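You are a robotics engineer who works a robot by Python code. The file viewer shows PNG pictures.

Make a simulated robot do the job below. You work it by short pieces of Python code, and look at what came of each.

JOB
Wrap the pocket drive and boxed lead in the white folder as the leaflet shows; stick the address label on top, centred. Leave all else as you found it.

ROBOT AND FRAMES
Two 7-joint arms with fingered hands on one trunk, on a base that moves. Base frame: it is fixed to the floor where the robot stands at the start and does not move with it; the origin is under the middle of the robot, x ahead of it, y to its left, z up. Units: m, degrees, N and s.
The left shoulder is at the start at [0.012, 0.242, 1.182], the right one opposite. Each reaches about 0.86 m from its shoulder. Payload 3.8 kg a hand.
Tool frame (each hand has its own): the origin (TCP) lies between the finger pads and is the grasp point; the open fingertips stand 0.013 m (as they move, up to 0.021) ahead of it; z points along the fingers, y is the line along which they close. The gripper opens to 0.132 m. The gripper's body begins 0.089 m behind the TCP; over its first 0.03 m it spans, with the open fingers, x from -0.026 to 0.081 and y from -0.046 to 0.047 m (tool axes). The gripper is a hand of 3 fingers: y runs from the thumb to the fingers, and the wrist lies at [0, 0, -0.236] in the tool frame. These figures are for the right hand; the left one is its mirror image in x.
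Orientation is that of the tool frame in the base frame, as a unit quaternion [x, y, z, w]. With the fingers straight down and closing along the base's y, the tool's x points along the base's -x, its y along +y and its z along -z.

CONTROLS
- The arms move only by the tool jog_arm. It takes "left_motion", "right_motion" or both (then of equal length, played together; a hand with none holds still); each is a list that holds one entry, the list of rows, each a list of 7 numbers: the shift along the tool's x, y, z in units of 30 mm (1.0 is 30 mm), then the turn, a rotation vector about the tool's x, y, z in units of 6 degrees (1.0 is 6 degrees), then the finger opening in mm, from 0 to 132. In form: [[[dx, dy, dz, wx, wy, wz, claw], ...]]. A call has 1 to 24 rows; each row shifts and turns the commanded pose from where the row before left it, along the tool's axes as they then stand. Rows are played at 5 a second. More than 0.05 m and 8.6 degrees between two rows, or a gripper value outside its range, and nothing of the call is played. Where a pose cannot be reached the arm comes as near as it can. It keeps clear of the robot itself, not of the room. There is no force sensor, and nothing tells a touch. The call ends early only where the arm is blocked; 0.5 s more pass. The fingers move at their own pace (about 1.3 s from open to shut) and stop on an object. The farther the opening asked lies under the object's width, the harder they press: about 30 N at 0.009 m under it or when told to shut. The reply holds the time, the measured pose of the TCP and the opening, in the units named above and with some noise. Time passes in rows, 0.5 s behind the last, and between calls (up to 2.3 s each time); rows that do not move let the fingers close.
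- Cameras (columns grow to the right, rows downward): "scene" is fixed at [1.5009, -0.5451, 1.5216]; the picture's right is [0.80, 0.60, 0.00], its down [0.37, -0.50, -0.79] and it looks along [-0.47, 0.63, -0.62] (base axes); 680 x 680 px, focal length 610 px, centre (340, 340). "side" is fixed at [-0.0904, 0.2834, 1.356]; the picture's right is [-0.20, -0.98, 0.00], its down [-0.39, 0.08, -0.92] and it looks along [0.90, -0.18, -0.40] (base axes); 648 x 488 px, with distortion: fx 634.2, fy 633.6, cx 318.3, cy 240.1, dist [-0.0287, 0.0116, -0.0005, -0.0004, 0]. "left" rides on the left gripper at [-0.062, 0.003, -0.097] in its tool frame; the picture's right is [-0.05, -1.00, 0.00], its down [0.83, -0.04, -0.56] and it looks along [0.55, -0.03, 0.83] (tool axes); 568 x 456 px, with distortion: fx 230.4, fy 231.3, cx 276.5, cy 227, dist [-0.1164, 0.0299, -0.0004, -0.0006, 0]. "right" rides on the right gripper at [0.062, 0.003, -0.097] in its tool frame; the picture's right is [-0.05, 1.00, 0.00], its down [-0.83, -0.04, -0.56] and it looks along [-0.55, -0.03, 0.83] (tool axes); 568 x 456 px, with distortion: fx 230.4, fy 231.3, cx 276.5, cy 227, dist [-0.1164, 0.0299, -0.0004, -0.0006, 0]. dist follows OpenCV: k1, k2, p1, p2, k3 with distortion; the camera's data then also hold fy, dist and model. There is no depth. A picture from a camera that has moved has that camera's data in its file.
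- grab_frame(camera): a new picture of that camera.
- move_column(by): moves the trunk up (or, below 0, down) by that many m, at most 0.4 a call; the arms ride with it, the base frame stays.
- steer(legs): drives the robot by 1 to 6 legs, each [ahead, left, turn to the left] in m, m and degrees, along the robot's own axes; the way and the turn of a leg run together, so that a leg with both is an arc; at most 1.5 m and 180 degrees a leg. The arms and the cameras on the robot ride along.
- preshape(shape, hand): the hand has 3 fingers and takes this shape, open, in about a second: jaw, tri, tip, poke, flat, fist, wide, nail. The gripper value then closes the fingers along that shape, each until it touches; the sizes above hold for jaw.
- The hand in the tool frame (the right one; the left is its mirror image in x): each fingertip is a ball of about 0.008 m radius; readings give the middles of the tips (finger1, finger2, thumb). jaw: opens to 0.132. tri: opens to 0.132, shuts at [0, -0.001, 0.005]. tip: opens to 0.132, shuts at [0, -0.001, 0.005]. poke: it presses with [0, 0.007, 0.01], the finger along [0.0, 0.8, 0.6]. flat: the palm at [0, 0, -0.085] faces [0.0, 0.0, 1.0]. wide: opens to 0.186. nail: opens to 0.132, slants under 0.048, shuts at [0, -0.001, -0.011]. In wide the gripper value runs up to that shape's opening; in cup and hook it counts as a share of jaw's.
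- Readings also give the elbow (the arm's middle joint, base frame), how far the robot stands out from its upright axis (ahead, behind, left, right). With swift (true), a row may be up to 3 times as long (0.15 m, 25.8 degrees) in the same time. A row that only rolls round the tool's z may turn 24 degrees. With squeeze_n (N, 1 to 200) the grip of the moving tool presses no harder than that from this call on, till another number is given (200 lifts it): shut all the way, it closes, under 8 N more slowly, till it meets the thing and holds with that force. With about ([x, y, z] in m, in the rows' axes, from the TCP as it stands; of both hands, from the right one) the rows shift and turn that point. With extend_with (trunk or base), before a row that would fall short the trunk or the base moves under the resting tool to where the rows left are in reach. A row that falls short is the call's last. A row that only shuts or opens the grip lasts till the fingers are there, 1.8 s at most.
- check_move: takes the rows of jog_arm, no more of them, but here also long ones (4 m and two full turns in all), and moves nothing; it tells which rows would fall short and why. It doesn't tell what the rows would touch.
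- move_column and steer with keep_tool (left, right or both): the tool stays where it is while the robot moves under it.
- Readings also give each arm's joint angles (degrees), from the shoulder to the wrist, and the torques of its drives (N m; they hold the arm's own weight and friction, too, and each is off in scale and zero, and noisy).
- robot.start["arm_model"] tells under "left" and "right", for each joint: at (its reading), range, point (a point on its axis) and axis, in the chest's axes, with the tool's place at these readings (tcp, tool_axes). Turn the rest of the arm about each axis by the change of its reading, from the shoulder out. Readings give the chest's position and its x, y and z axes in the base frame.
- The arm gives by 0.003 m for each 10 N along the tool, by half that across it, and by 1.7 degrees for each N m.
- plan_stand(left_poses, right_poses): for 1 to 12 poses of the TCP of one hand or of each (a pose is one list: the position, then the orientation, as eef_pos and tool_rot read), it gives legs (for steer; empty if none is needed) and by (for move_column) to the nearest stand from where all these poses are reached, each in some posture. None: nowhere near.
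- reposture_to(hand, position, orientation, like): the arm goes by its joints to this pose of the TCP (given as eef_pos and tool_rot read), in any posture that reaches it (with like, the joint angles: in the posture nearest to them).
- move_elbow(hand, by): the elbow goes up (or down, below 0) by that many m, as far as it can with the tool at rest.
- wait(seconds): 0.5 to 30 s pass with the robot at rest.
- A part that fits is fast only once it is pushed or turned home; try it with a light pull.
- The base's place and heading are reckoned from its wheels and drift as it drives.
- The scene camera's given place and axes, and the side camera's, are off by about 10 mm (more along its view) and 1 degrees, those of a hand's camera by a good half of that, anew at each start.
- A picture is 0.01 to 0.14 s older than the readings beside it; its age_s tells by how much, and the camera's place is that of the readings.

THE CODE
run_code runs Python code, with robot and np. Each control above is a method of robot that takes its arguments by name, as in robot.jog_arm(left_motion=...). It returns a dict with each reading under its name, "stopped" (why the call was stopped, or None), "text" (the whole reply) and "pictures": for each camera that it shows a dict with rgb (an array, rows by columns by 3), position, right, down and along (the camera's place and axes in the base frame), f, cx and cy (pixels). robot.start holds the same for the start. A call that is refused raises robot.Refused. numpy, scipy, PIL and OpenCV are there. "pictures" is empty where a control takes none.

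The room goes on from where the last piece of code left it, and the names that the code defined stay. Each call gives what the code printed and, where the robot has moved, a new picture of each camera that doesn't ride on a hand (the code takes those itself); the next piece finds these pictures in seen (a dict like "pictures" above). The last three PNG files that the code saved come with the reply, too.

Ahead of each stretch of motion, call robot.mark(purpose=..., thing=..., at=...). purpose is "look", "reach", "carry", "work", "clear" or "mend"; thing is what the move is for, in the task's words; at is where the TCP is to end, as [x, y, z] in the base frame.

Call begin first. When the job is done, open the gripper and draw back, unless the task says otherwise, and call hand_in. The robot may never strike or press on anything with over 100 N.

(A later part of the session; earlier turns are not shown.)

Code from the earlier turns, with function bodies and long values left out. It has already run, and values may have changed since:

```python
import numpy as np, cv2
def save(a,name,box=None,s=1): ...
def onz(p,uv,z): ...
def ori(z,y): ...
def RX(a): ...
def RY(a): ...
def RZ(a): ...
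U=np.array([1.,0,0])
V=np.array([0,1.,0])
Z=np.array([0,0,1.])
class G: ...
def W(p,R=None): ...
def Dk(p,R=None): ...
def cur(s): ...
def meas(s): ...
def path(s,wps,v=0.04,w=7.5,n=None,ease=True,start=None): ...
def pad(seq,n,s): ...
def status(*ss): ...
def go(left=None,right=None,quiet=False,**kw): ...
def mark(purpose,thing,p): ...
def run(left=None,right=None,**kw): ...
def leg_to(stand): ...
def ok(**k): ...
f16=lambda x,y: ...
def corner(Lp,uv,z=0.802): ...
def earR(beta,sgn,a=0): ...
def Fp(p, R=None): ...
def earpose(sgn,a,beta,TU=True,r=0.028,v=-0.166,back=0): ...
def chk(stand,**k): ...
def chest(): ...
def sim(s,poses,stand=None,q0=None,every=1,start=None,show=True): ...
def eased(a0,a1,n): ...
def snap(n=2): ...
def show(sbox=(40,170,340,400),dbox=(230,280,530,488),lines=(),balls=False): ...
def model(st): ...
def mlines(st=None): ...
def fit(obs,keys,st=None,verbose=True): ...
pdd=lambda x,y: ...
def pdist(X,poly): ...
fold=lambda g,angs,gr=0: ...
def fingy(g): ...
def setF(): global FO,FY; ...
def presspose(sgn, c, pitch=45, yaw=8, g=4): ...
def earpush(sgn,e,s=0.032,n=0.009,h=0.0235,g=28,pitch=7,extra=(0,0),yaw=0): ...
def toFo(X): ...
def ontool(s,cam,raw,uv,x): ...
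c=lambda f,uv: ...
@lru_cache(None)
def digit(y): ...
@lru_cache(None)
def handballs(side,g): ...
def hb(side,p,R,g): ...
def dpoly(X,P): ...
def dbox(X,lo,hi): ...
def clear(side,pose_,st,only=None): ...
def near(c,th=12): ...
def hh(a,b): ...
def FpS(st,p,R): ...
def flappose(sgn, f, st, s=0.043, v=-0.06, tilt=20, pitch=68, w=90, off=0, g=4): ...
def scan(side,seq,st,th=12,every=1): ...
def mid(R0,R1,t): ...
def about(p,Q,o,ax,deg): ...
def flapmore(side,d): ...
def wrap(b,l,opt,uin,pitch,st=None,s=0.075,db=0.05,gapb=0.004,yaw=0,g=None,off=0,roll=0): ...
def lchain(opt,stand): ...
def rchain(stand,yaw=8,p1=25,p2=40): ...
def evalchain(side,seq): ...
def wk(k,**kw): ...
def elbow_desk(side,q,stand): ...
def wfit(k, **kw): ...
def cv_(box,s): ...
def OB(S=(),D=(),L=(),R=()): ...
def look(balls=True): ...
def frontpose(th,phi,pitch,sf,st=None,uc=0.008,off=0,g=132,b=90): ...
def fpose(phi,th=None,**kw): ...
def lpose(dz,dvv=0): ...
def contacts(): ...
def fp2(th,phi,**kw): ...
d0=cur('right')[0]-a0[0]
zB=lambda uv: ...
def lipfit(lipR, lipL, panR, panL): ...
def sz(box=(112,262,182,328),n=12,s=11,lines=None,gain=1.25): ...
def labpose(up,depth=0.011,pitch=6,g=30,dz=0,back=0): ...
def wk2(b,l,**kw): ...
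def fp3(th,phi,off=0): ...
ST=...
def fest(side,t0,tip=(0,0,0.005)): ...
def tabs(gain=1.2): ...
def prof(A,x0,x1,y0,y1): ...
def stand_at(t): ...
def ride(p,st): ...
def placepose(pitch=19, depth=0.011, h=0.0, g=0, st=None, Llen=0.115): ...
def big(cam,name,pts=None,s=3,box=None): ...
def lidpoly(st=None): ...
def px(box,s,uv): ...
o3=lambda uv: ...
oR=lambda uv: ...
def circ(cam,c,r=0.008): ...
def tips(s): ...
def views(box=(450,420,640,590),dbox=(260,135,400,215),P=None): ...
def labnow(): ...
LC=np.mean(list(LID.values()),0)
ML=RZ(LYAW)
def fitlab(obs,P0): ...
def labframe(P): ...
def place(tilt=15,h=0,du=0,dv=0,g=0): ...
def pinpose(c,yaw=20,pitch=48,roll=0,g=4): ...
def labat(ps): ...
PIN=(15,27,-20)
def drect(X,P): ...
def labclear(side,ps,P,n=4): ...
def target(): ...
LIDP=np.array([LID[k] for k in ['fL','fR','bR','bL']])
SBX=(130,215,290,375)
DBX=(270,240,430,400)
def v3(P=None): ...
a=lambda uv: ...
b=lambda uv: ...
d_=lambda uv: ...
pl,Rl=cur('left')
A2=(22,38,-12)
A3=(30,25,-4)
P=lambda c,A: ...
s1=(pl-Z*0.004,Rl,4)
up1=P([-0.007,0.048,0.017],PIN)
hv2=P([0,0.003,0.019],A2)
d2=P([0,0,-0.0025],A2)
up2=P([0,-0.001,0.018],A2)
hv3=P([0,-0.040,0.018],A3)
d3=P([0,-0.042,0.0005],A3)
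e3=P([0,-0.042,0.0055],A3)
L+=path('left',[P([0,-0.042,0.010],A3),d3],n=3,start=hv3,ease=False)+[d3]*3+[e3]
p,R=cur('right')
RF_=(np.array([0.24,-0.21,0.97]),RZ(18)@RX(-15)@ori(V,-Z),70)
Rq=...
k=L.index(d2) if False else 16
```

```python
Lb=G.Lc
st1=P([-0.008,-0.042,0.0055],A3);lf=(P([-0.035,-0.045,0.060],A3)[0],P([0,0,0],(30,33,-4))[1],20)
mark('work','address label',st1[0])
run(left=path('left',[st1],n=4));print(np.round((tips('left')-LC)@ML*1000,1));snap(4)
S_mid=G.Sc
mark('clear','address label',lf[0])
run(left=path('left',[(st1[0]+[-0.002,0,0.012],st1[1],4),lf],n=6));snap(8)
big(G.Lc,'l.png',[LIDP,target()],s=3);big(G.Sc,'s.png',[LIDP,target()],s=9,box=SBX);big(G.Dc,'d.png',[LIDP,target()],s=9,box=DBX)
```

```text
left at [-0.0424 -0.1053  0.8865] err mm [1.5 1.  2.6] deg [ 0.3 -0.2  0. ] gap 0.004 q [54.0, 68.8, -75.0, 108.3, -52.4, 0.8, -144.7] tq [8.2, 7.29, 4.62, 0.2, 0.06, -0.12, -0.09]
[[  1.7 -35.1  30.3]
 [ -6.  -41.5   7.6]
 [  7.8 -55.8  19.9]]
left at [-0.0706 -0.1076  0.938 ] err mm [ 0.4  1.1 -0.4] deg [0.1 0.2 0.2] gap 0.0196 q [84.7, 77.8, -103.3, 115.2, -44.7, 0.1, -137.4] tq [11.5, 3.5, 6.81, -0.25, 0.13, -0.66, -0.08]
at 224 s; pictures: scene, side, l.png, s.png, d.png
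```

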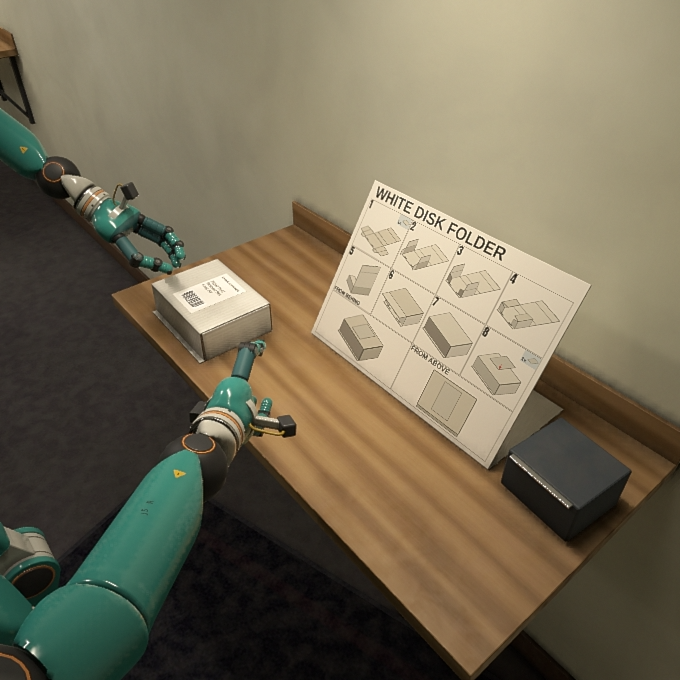

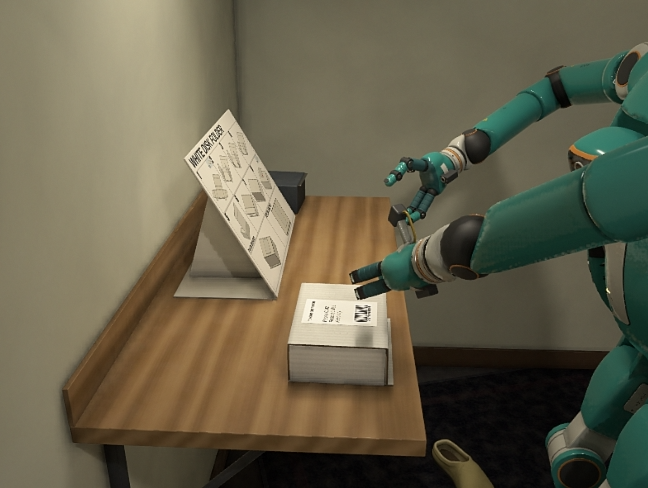

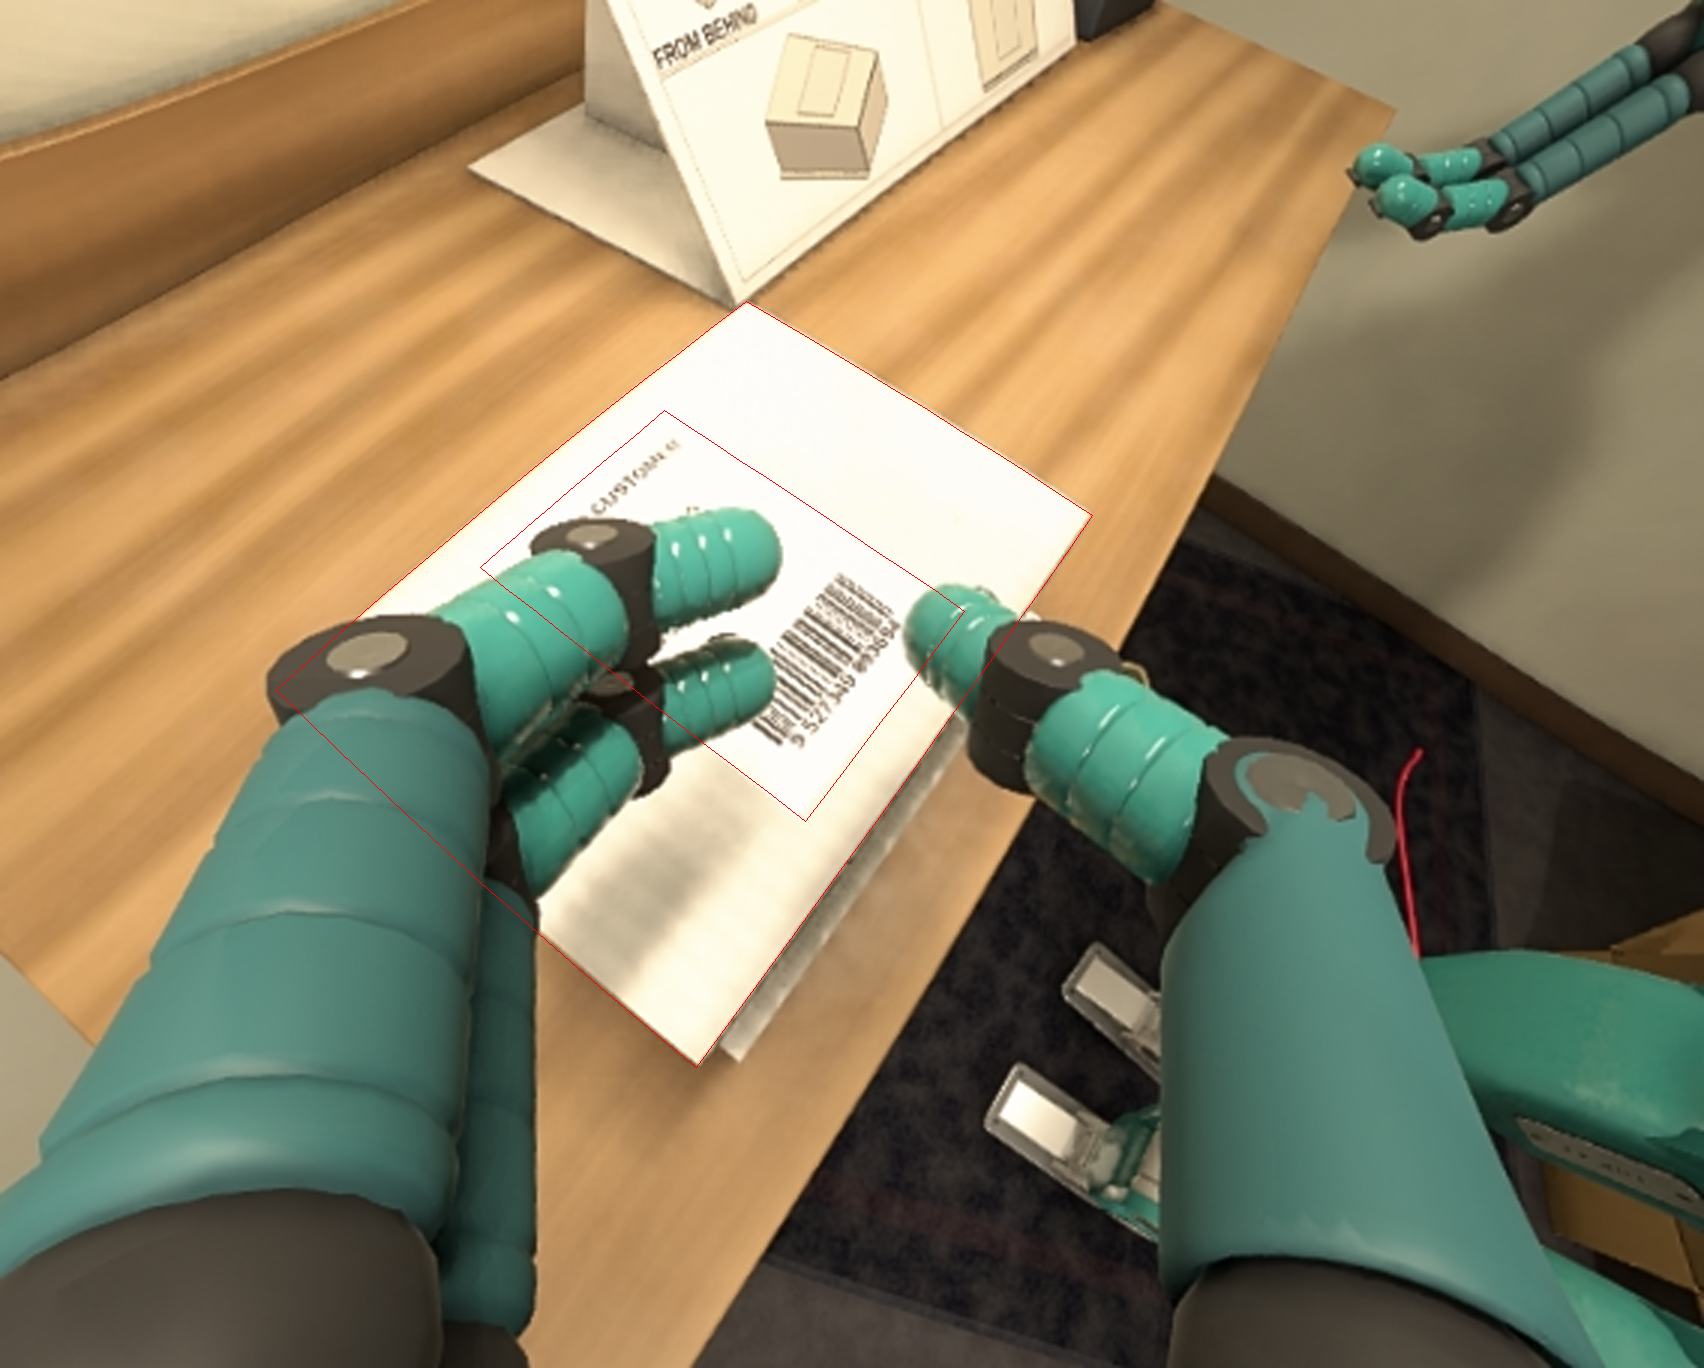

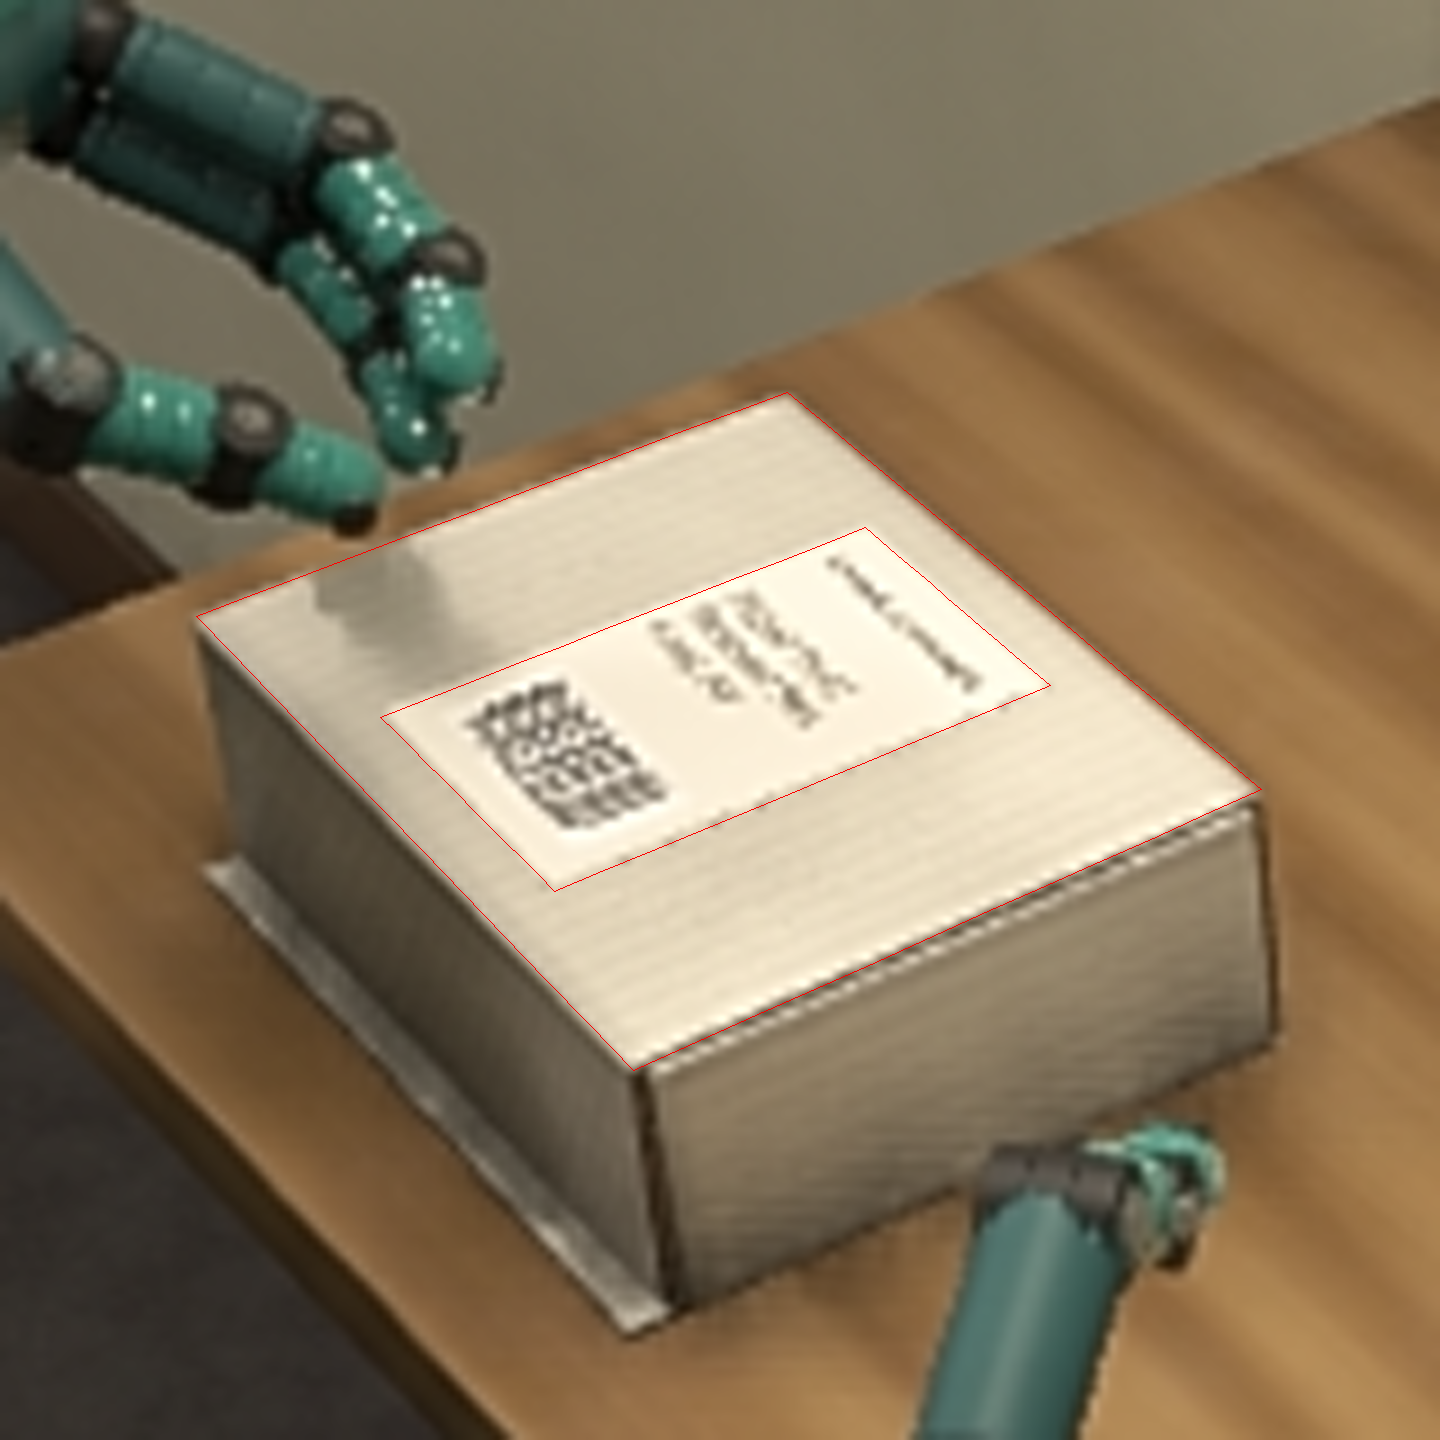

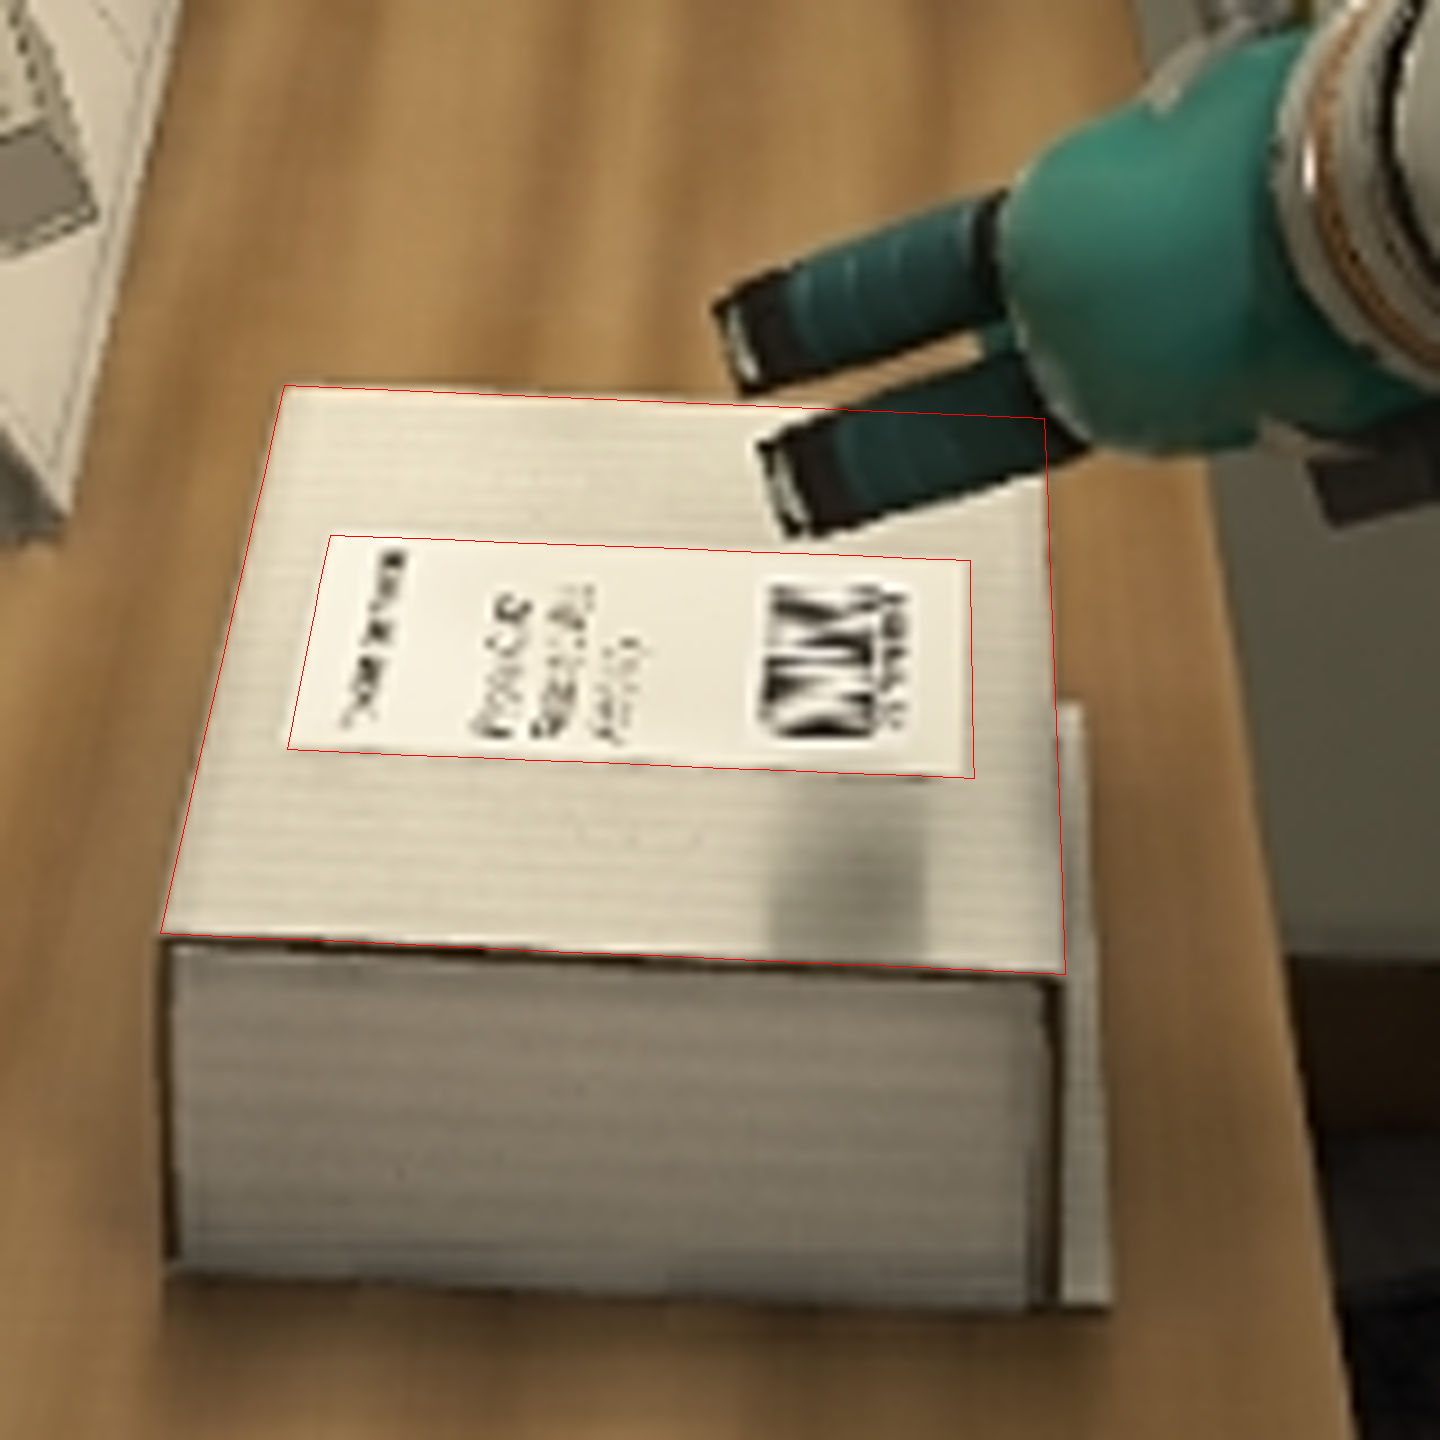

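```python
pl,Rl=cur('left')
fin=(np.array([-0.20,-0.16,1.02]),RZ(50)@RY(33)@ori(U,V),70)
L=path('left',[fin],v=0.03)
scan('left',L,ST,th=20)
mark('clear','white folder',fin[0])
run(left=L);snap(8)
s0=np.array(robot.start['pictures']['scene']['rgb'],float);s1_=np.array(G.S['rgb'],float)
save(np.hstack([s0,s1_]),'cmp.png',s=1)
d0=np.array(robot.start['pictures']['side']['rgb'],float)
save(np.hstack([d0,np.array(G.D['rgb'],float)]),'cmpd.png',s=1)
big(G.Sc,'s.png',None,s=9,box=SBX)
status()
```

```text
7 ['left hand would fall short: row 7 (row 7: joint 3, 7 at its end (1 is at the shoulder); short by 0.016 m and 2.0 degrees; another posture of the arm reaches the last pose; with extend_with the robot looks for a place from which the rows are in reach)']
Traceback (most recent call last):
  File "code150", line 6, in <module>
    run(left=L);snap(8)
    ~~~^^^^^^^^
  File "code16", line 12, in run
    if not ok(left=left,right=right): raise RuntimeError('not in reach, nothing moved')
                                      ^^^^^^^^^^^^^^^^^^^^^^^^^^^^^^^^^^^^^^^^^^^^^^^^^
RuntimeError: not in reach, nothing moved
at 224 s; pictures: scene, side
```

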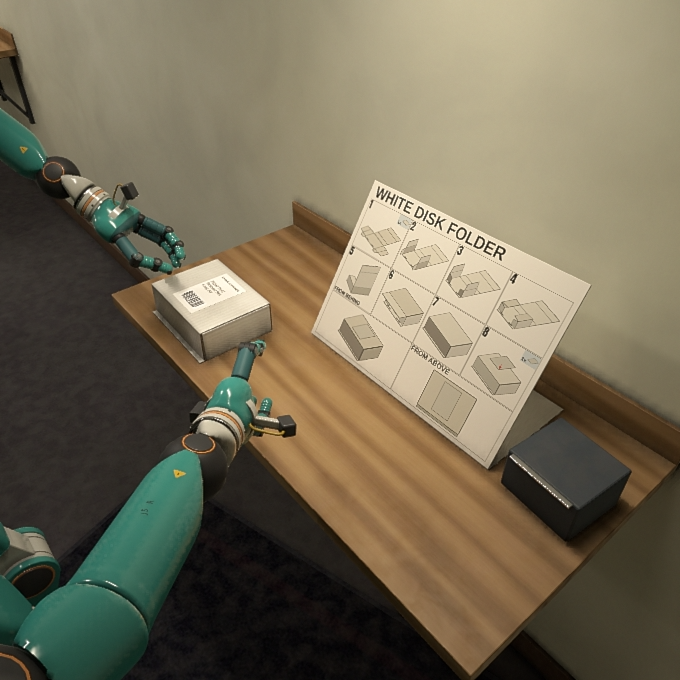

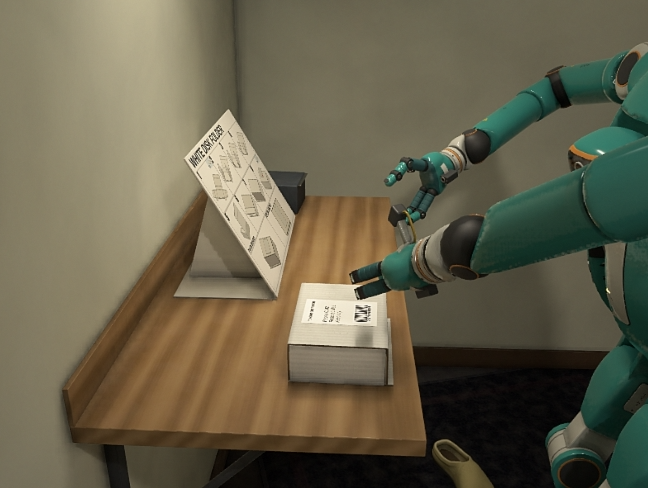

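```python
for fin in [(np.array([-0.22,-0.13,0.99]),RZ(40)@RY(20)@ori(U,V)@RZ(-15),70),(np.array([-0.20,-0.11,0.99]),RZ(35)@RY(18)@ori(U,V)@RZ(-20),70)]:
    L=path('left',[fin],v=0.03)
    if ok(left=L): break
scan('left',L,ST,th=20)
mark('clear','white folder',fin[0])
run(left=L);snap(8)
s0=np.array(robot.start['pictures']['scene']['rgb'],float);s1_=np.array(G.S['rgb'],float)
save(np.hstack([s0,s1_]),'cmp.png',s=1)
d0=np.array(robot.start['pictures']['side']['rgb'],float)
save(np.hstack([d0,np.array(G.D['rgb'],float)]),'cmpd.png',s=1)
big(G.Sc,'s.png',None,s=9,box=SBX)
status()
```

```text
left at [-0.2191 -0.1287  0.9888] err mm [ 0.9  1.3 -1.2] deg [0.3 0.2 0.1] gap 0.0687 q [5.3, 89.0, -18.4, 115.5, -21.4, 16.1, -159.4] tq [5.09, 10.15, 7.66, 0.66, 0.32, -0.26, -0.11]
left at [-0.2191 -0.1287  0.9888] err mm [ 0.9  1.3 -1.2] deg [0.3 0.2 0.1] gap 0.0687 q [5.3, 89.0, -18.4, 115.5, -21.4, 16.1, -159.4] tq [5.09, 10.15, 7.66, 0.66, 0.32, -0.26, -0.11]
right at [ 0.28   -0.1568  0.9408] err mm [0.  3.2 0.8] deg [-0.1 -0.1  0. ] gap 0.0692 q [24.4, 79.0, -44.0, 120.7, -9.6, -2.8, -102.9] tq [8.52, 9.37, 4.31, 2.56, 0.12, 0.07, 0.01]
at 226 s; pictures: scene, side, cmp.png, cmpd.png, s.png
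```

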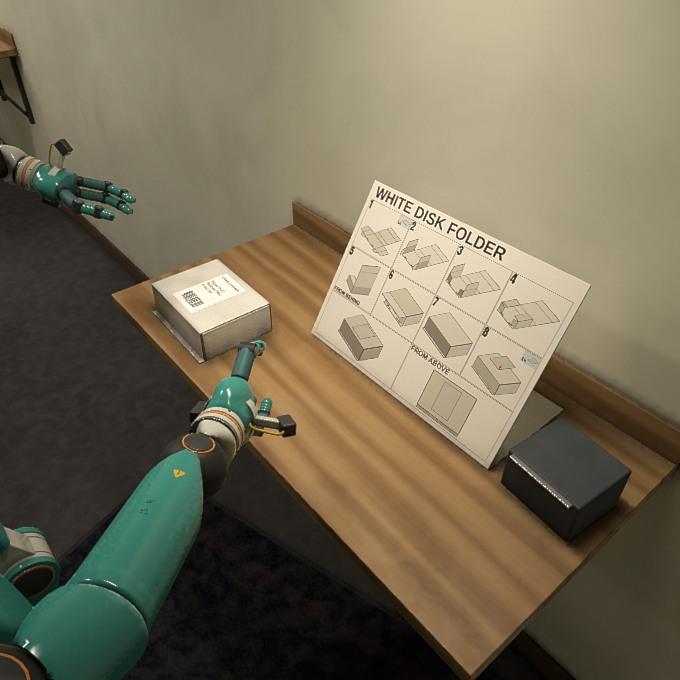

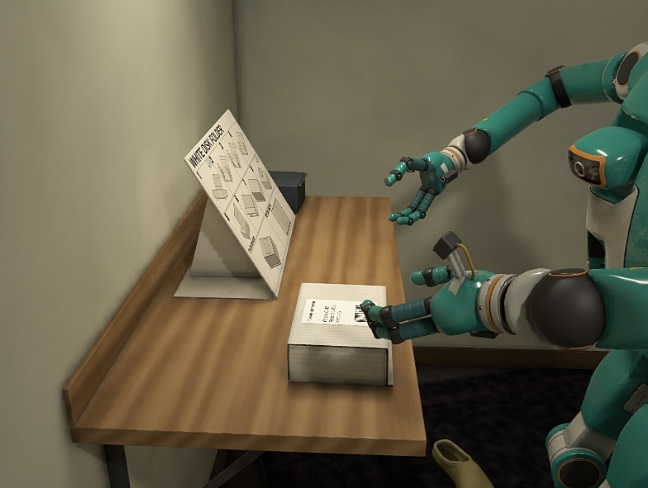

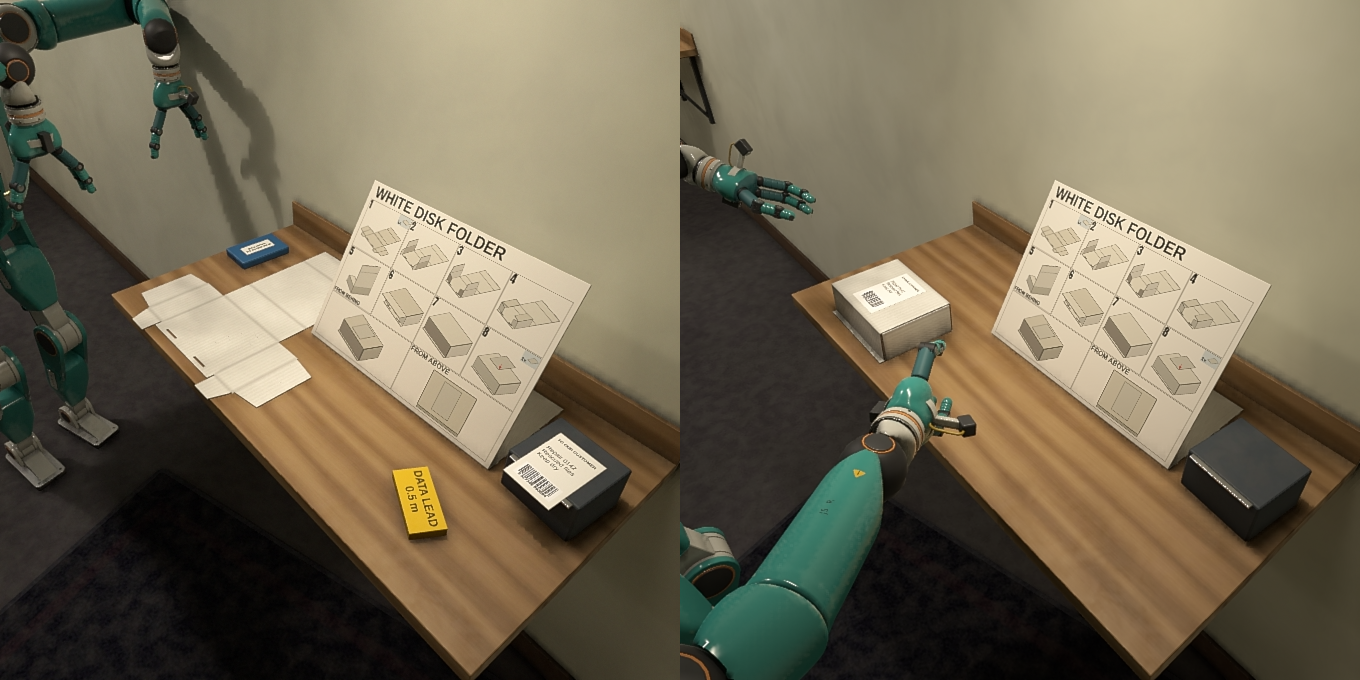

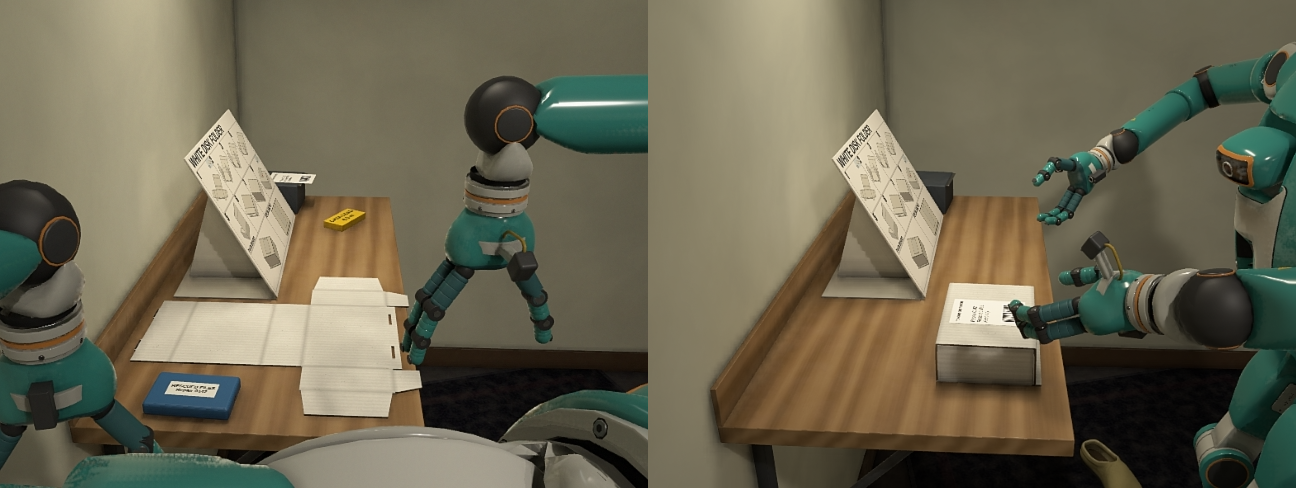

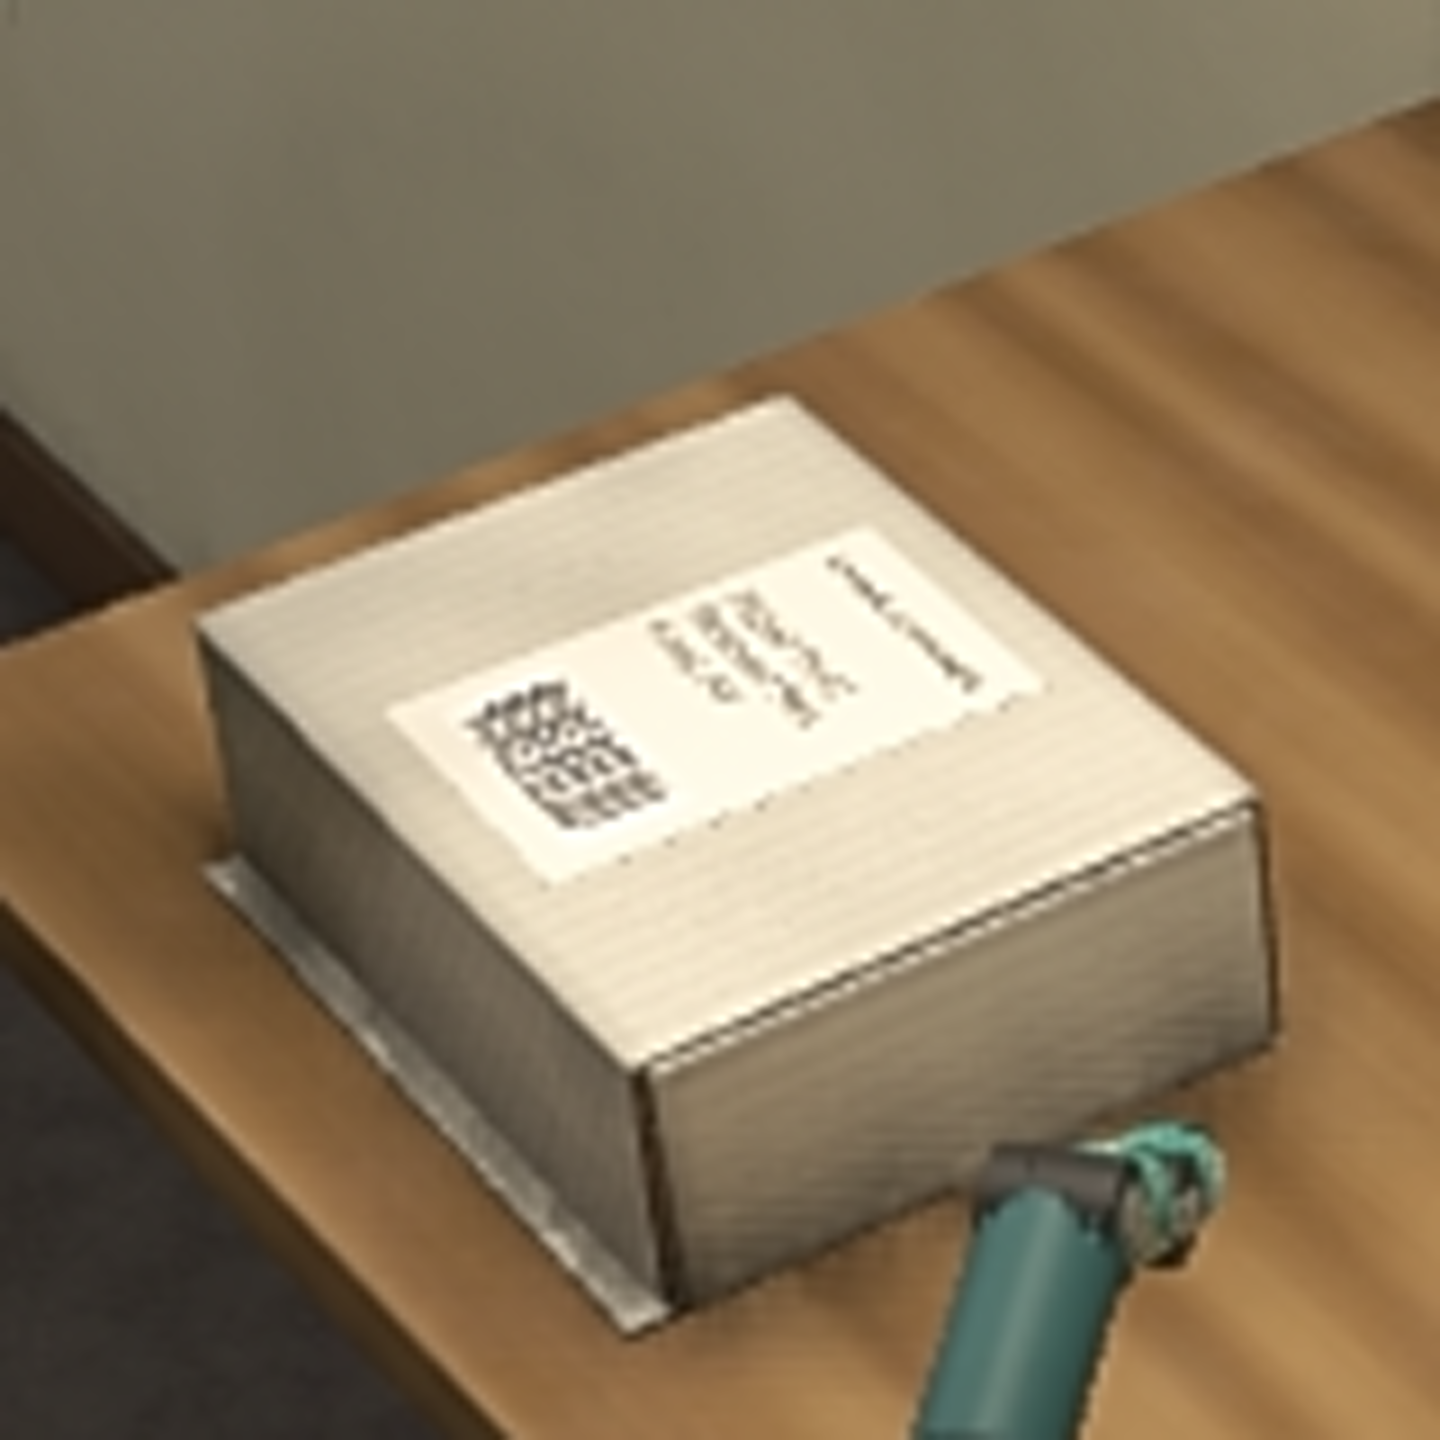

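```python
zt=W(LC)[2]
lab=np.array([Dk(onz(G.Sc,px(SBX[:2],9,uv),zt+0.0006)) for uv in [(385,712),(553,884),(1046,683),(868,523)]])
lid=np.array([Dk(onz(G.Sc,px(SBX[:2],9,uv),zt)) for uv in [(195,617),(634,1068),(1258,790),(786,392)]])
print('label centre - lid centre, mm',np.round((lab.mean(0)-lid.mean(0))*1000,1))
ang=lambda P:np.degrees(np.arctan2(*((P[2]+P[3]-P[0]-P[1])[:2])))
print('skew deg',round(ang(lab)-ang(lid),1))
for s in('left','right'): print(s,{k:v for k,v in clear(s,(*meas(s)[:2],70),ST,only=['l','desk']).items()})
```

```text
label centre - lid centre, mm [-0.8  0.8  0.6]
skew deg 0.8
left {'l': (135.0, 'thDtip'), 'desk': (158.5, 'f-Dtip')}
right {'l': (217.4, 'f-Dtip'), 'desk': (87.4, 'f+M')}
at 226 s; pictures: none, as the robot has not moved
```

Request:
hand_in()

```text
Handed in.
```

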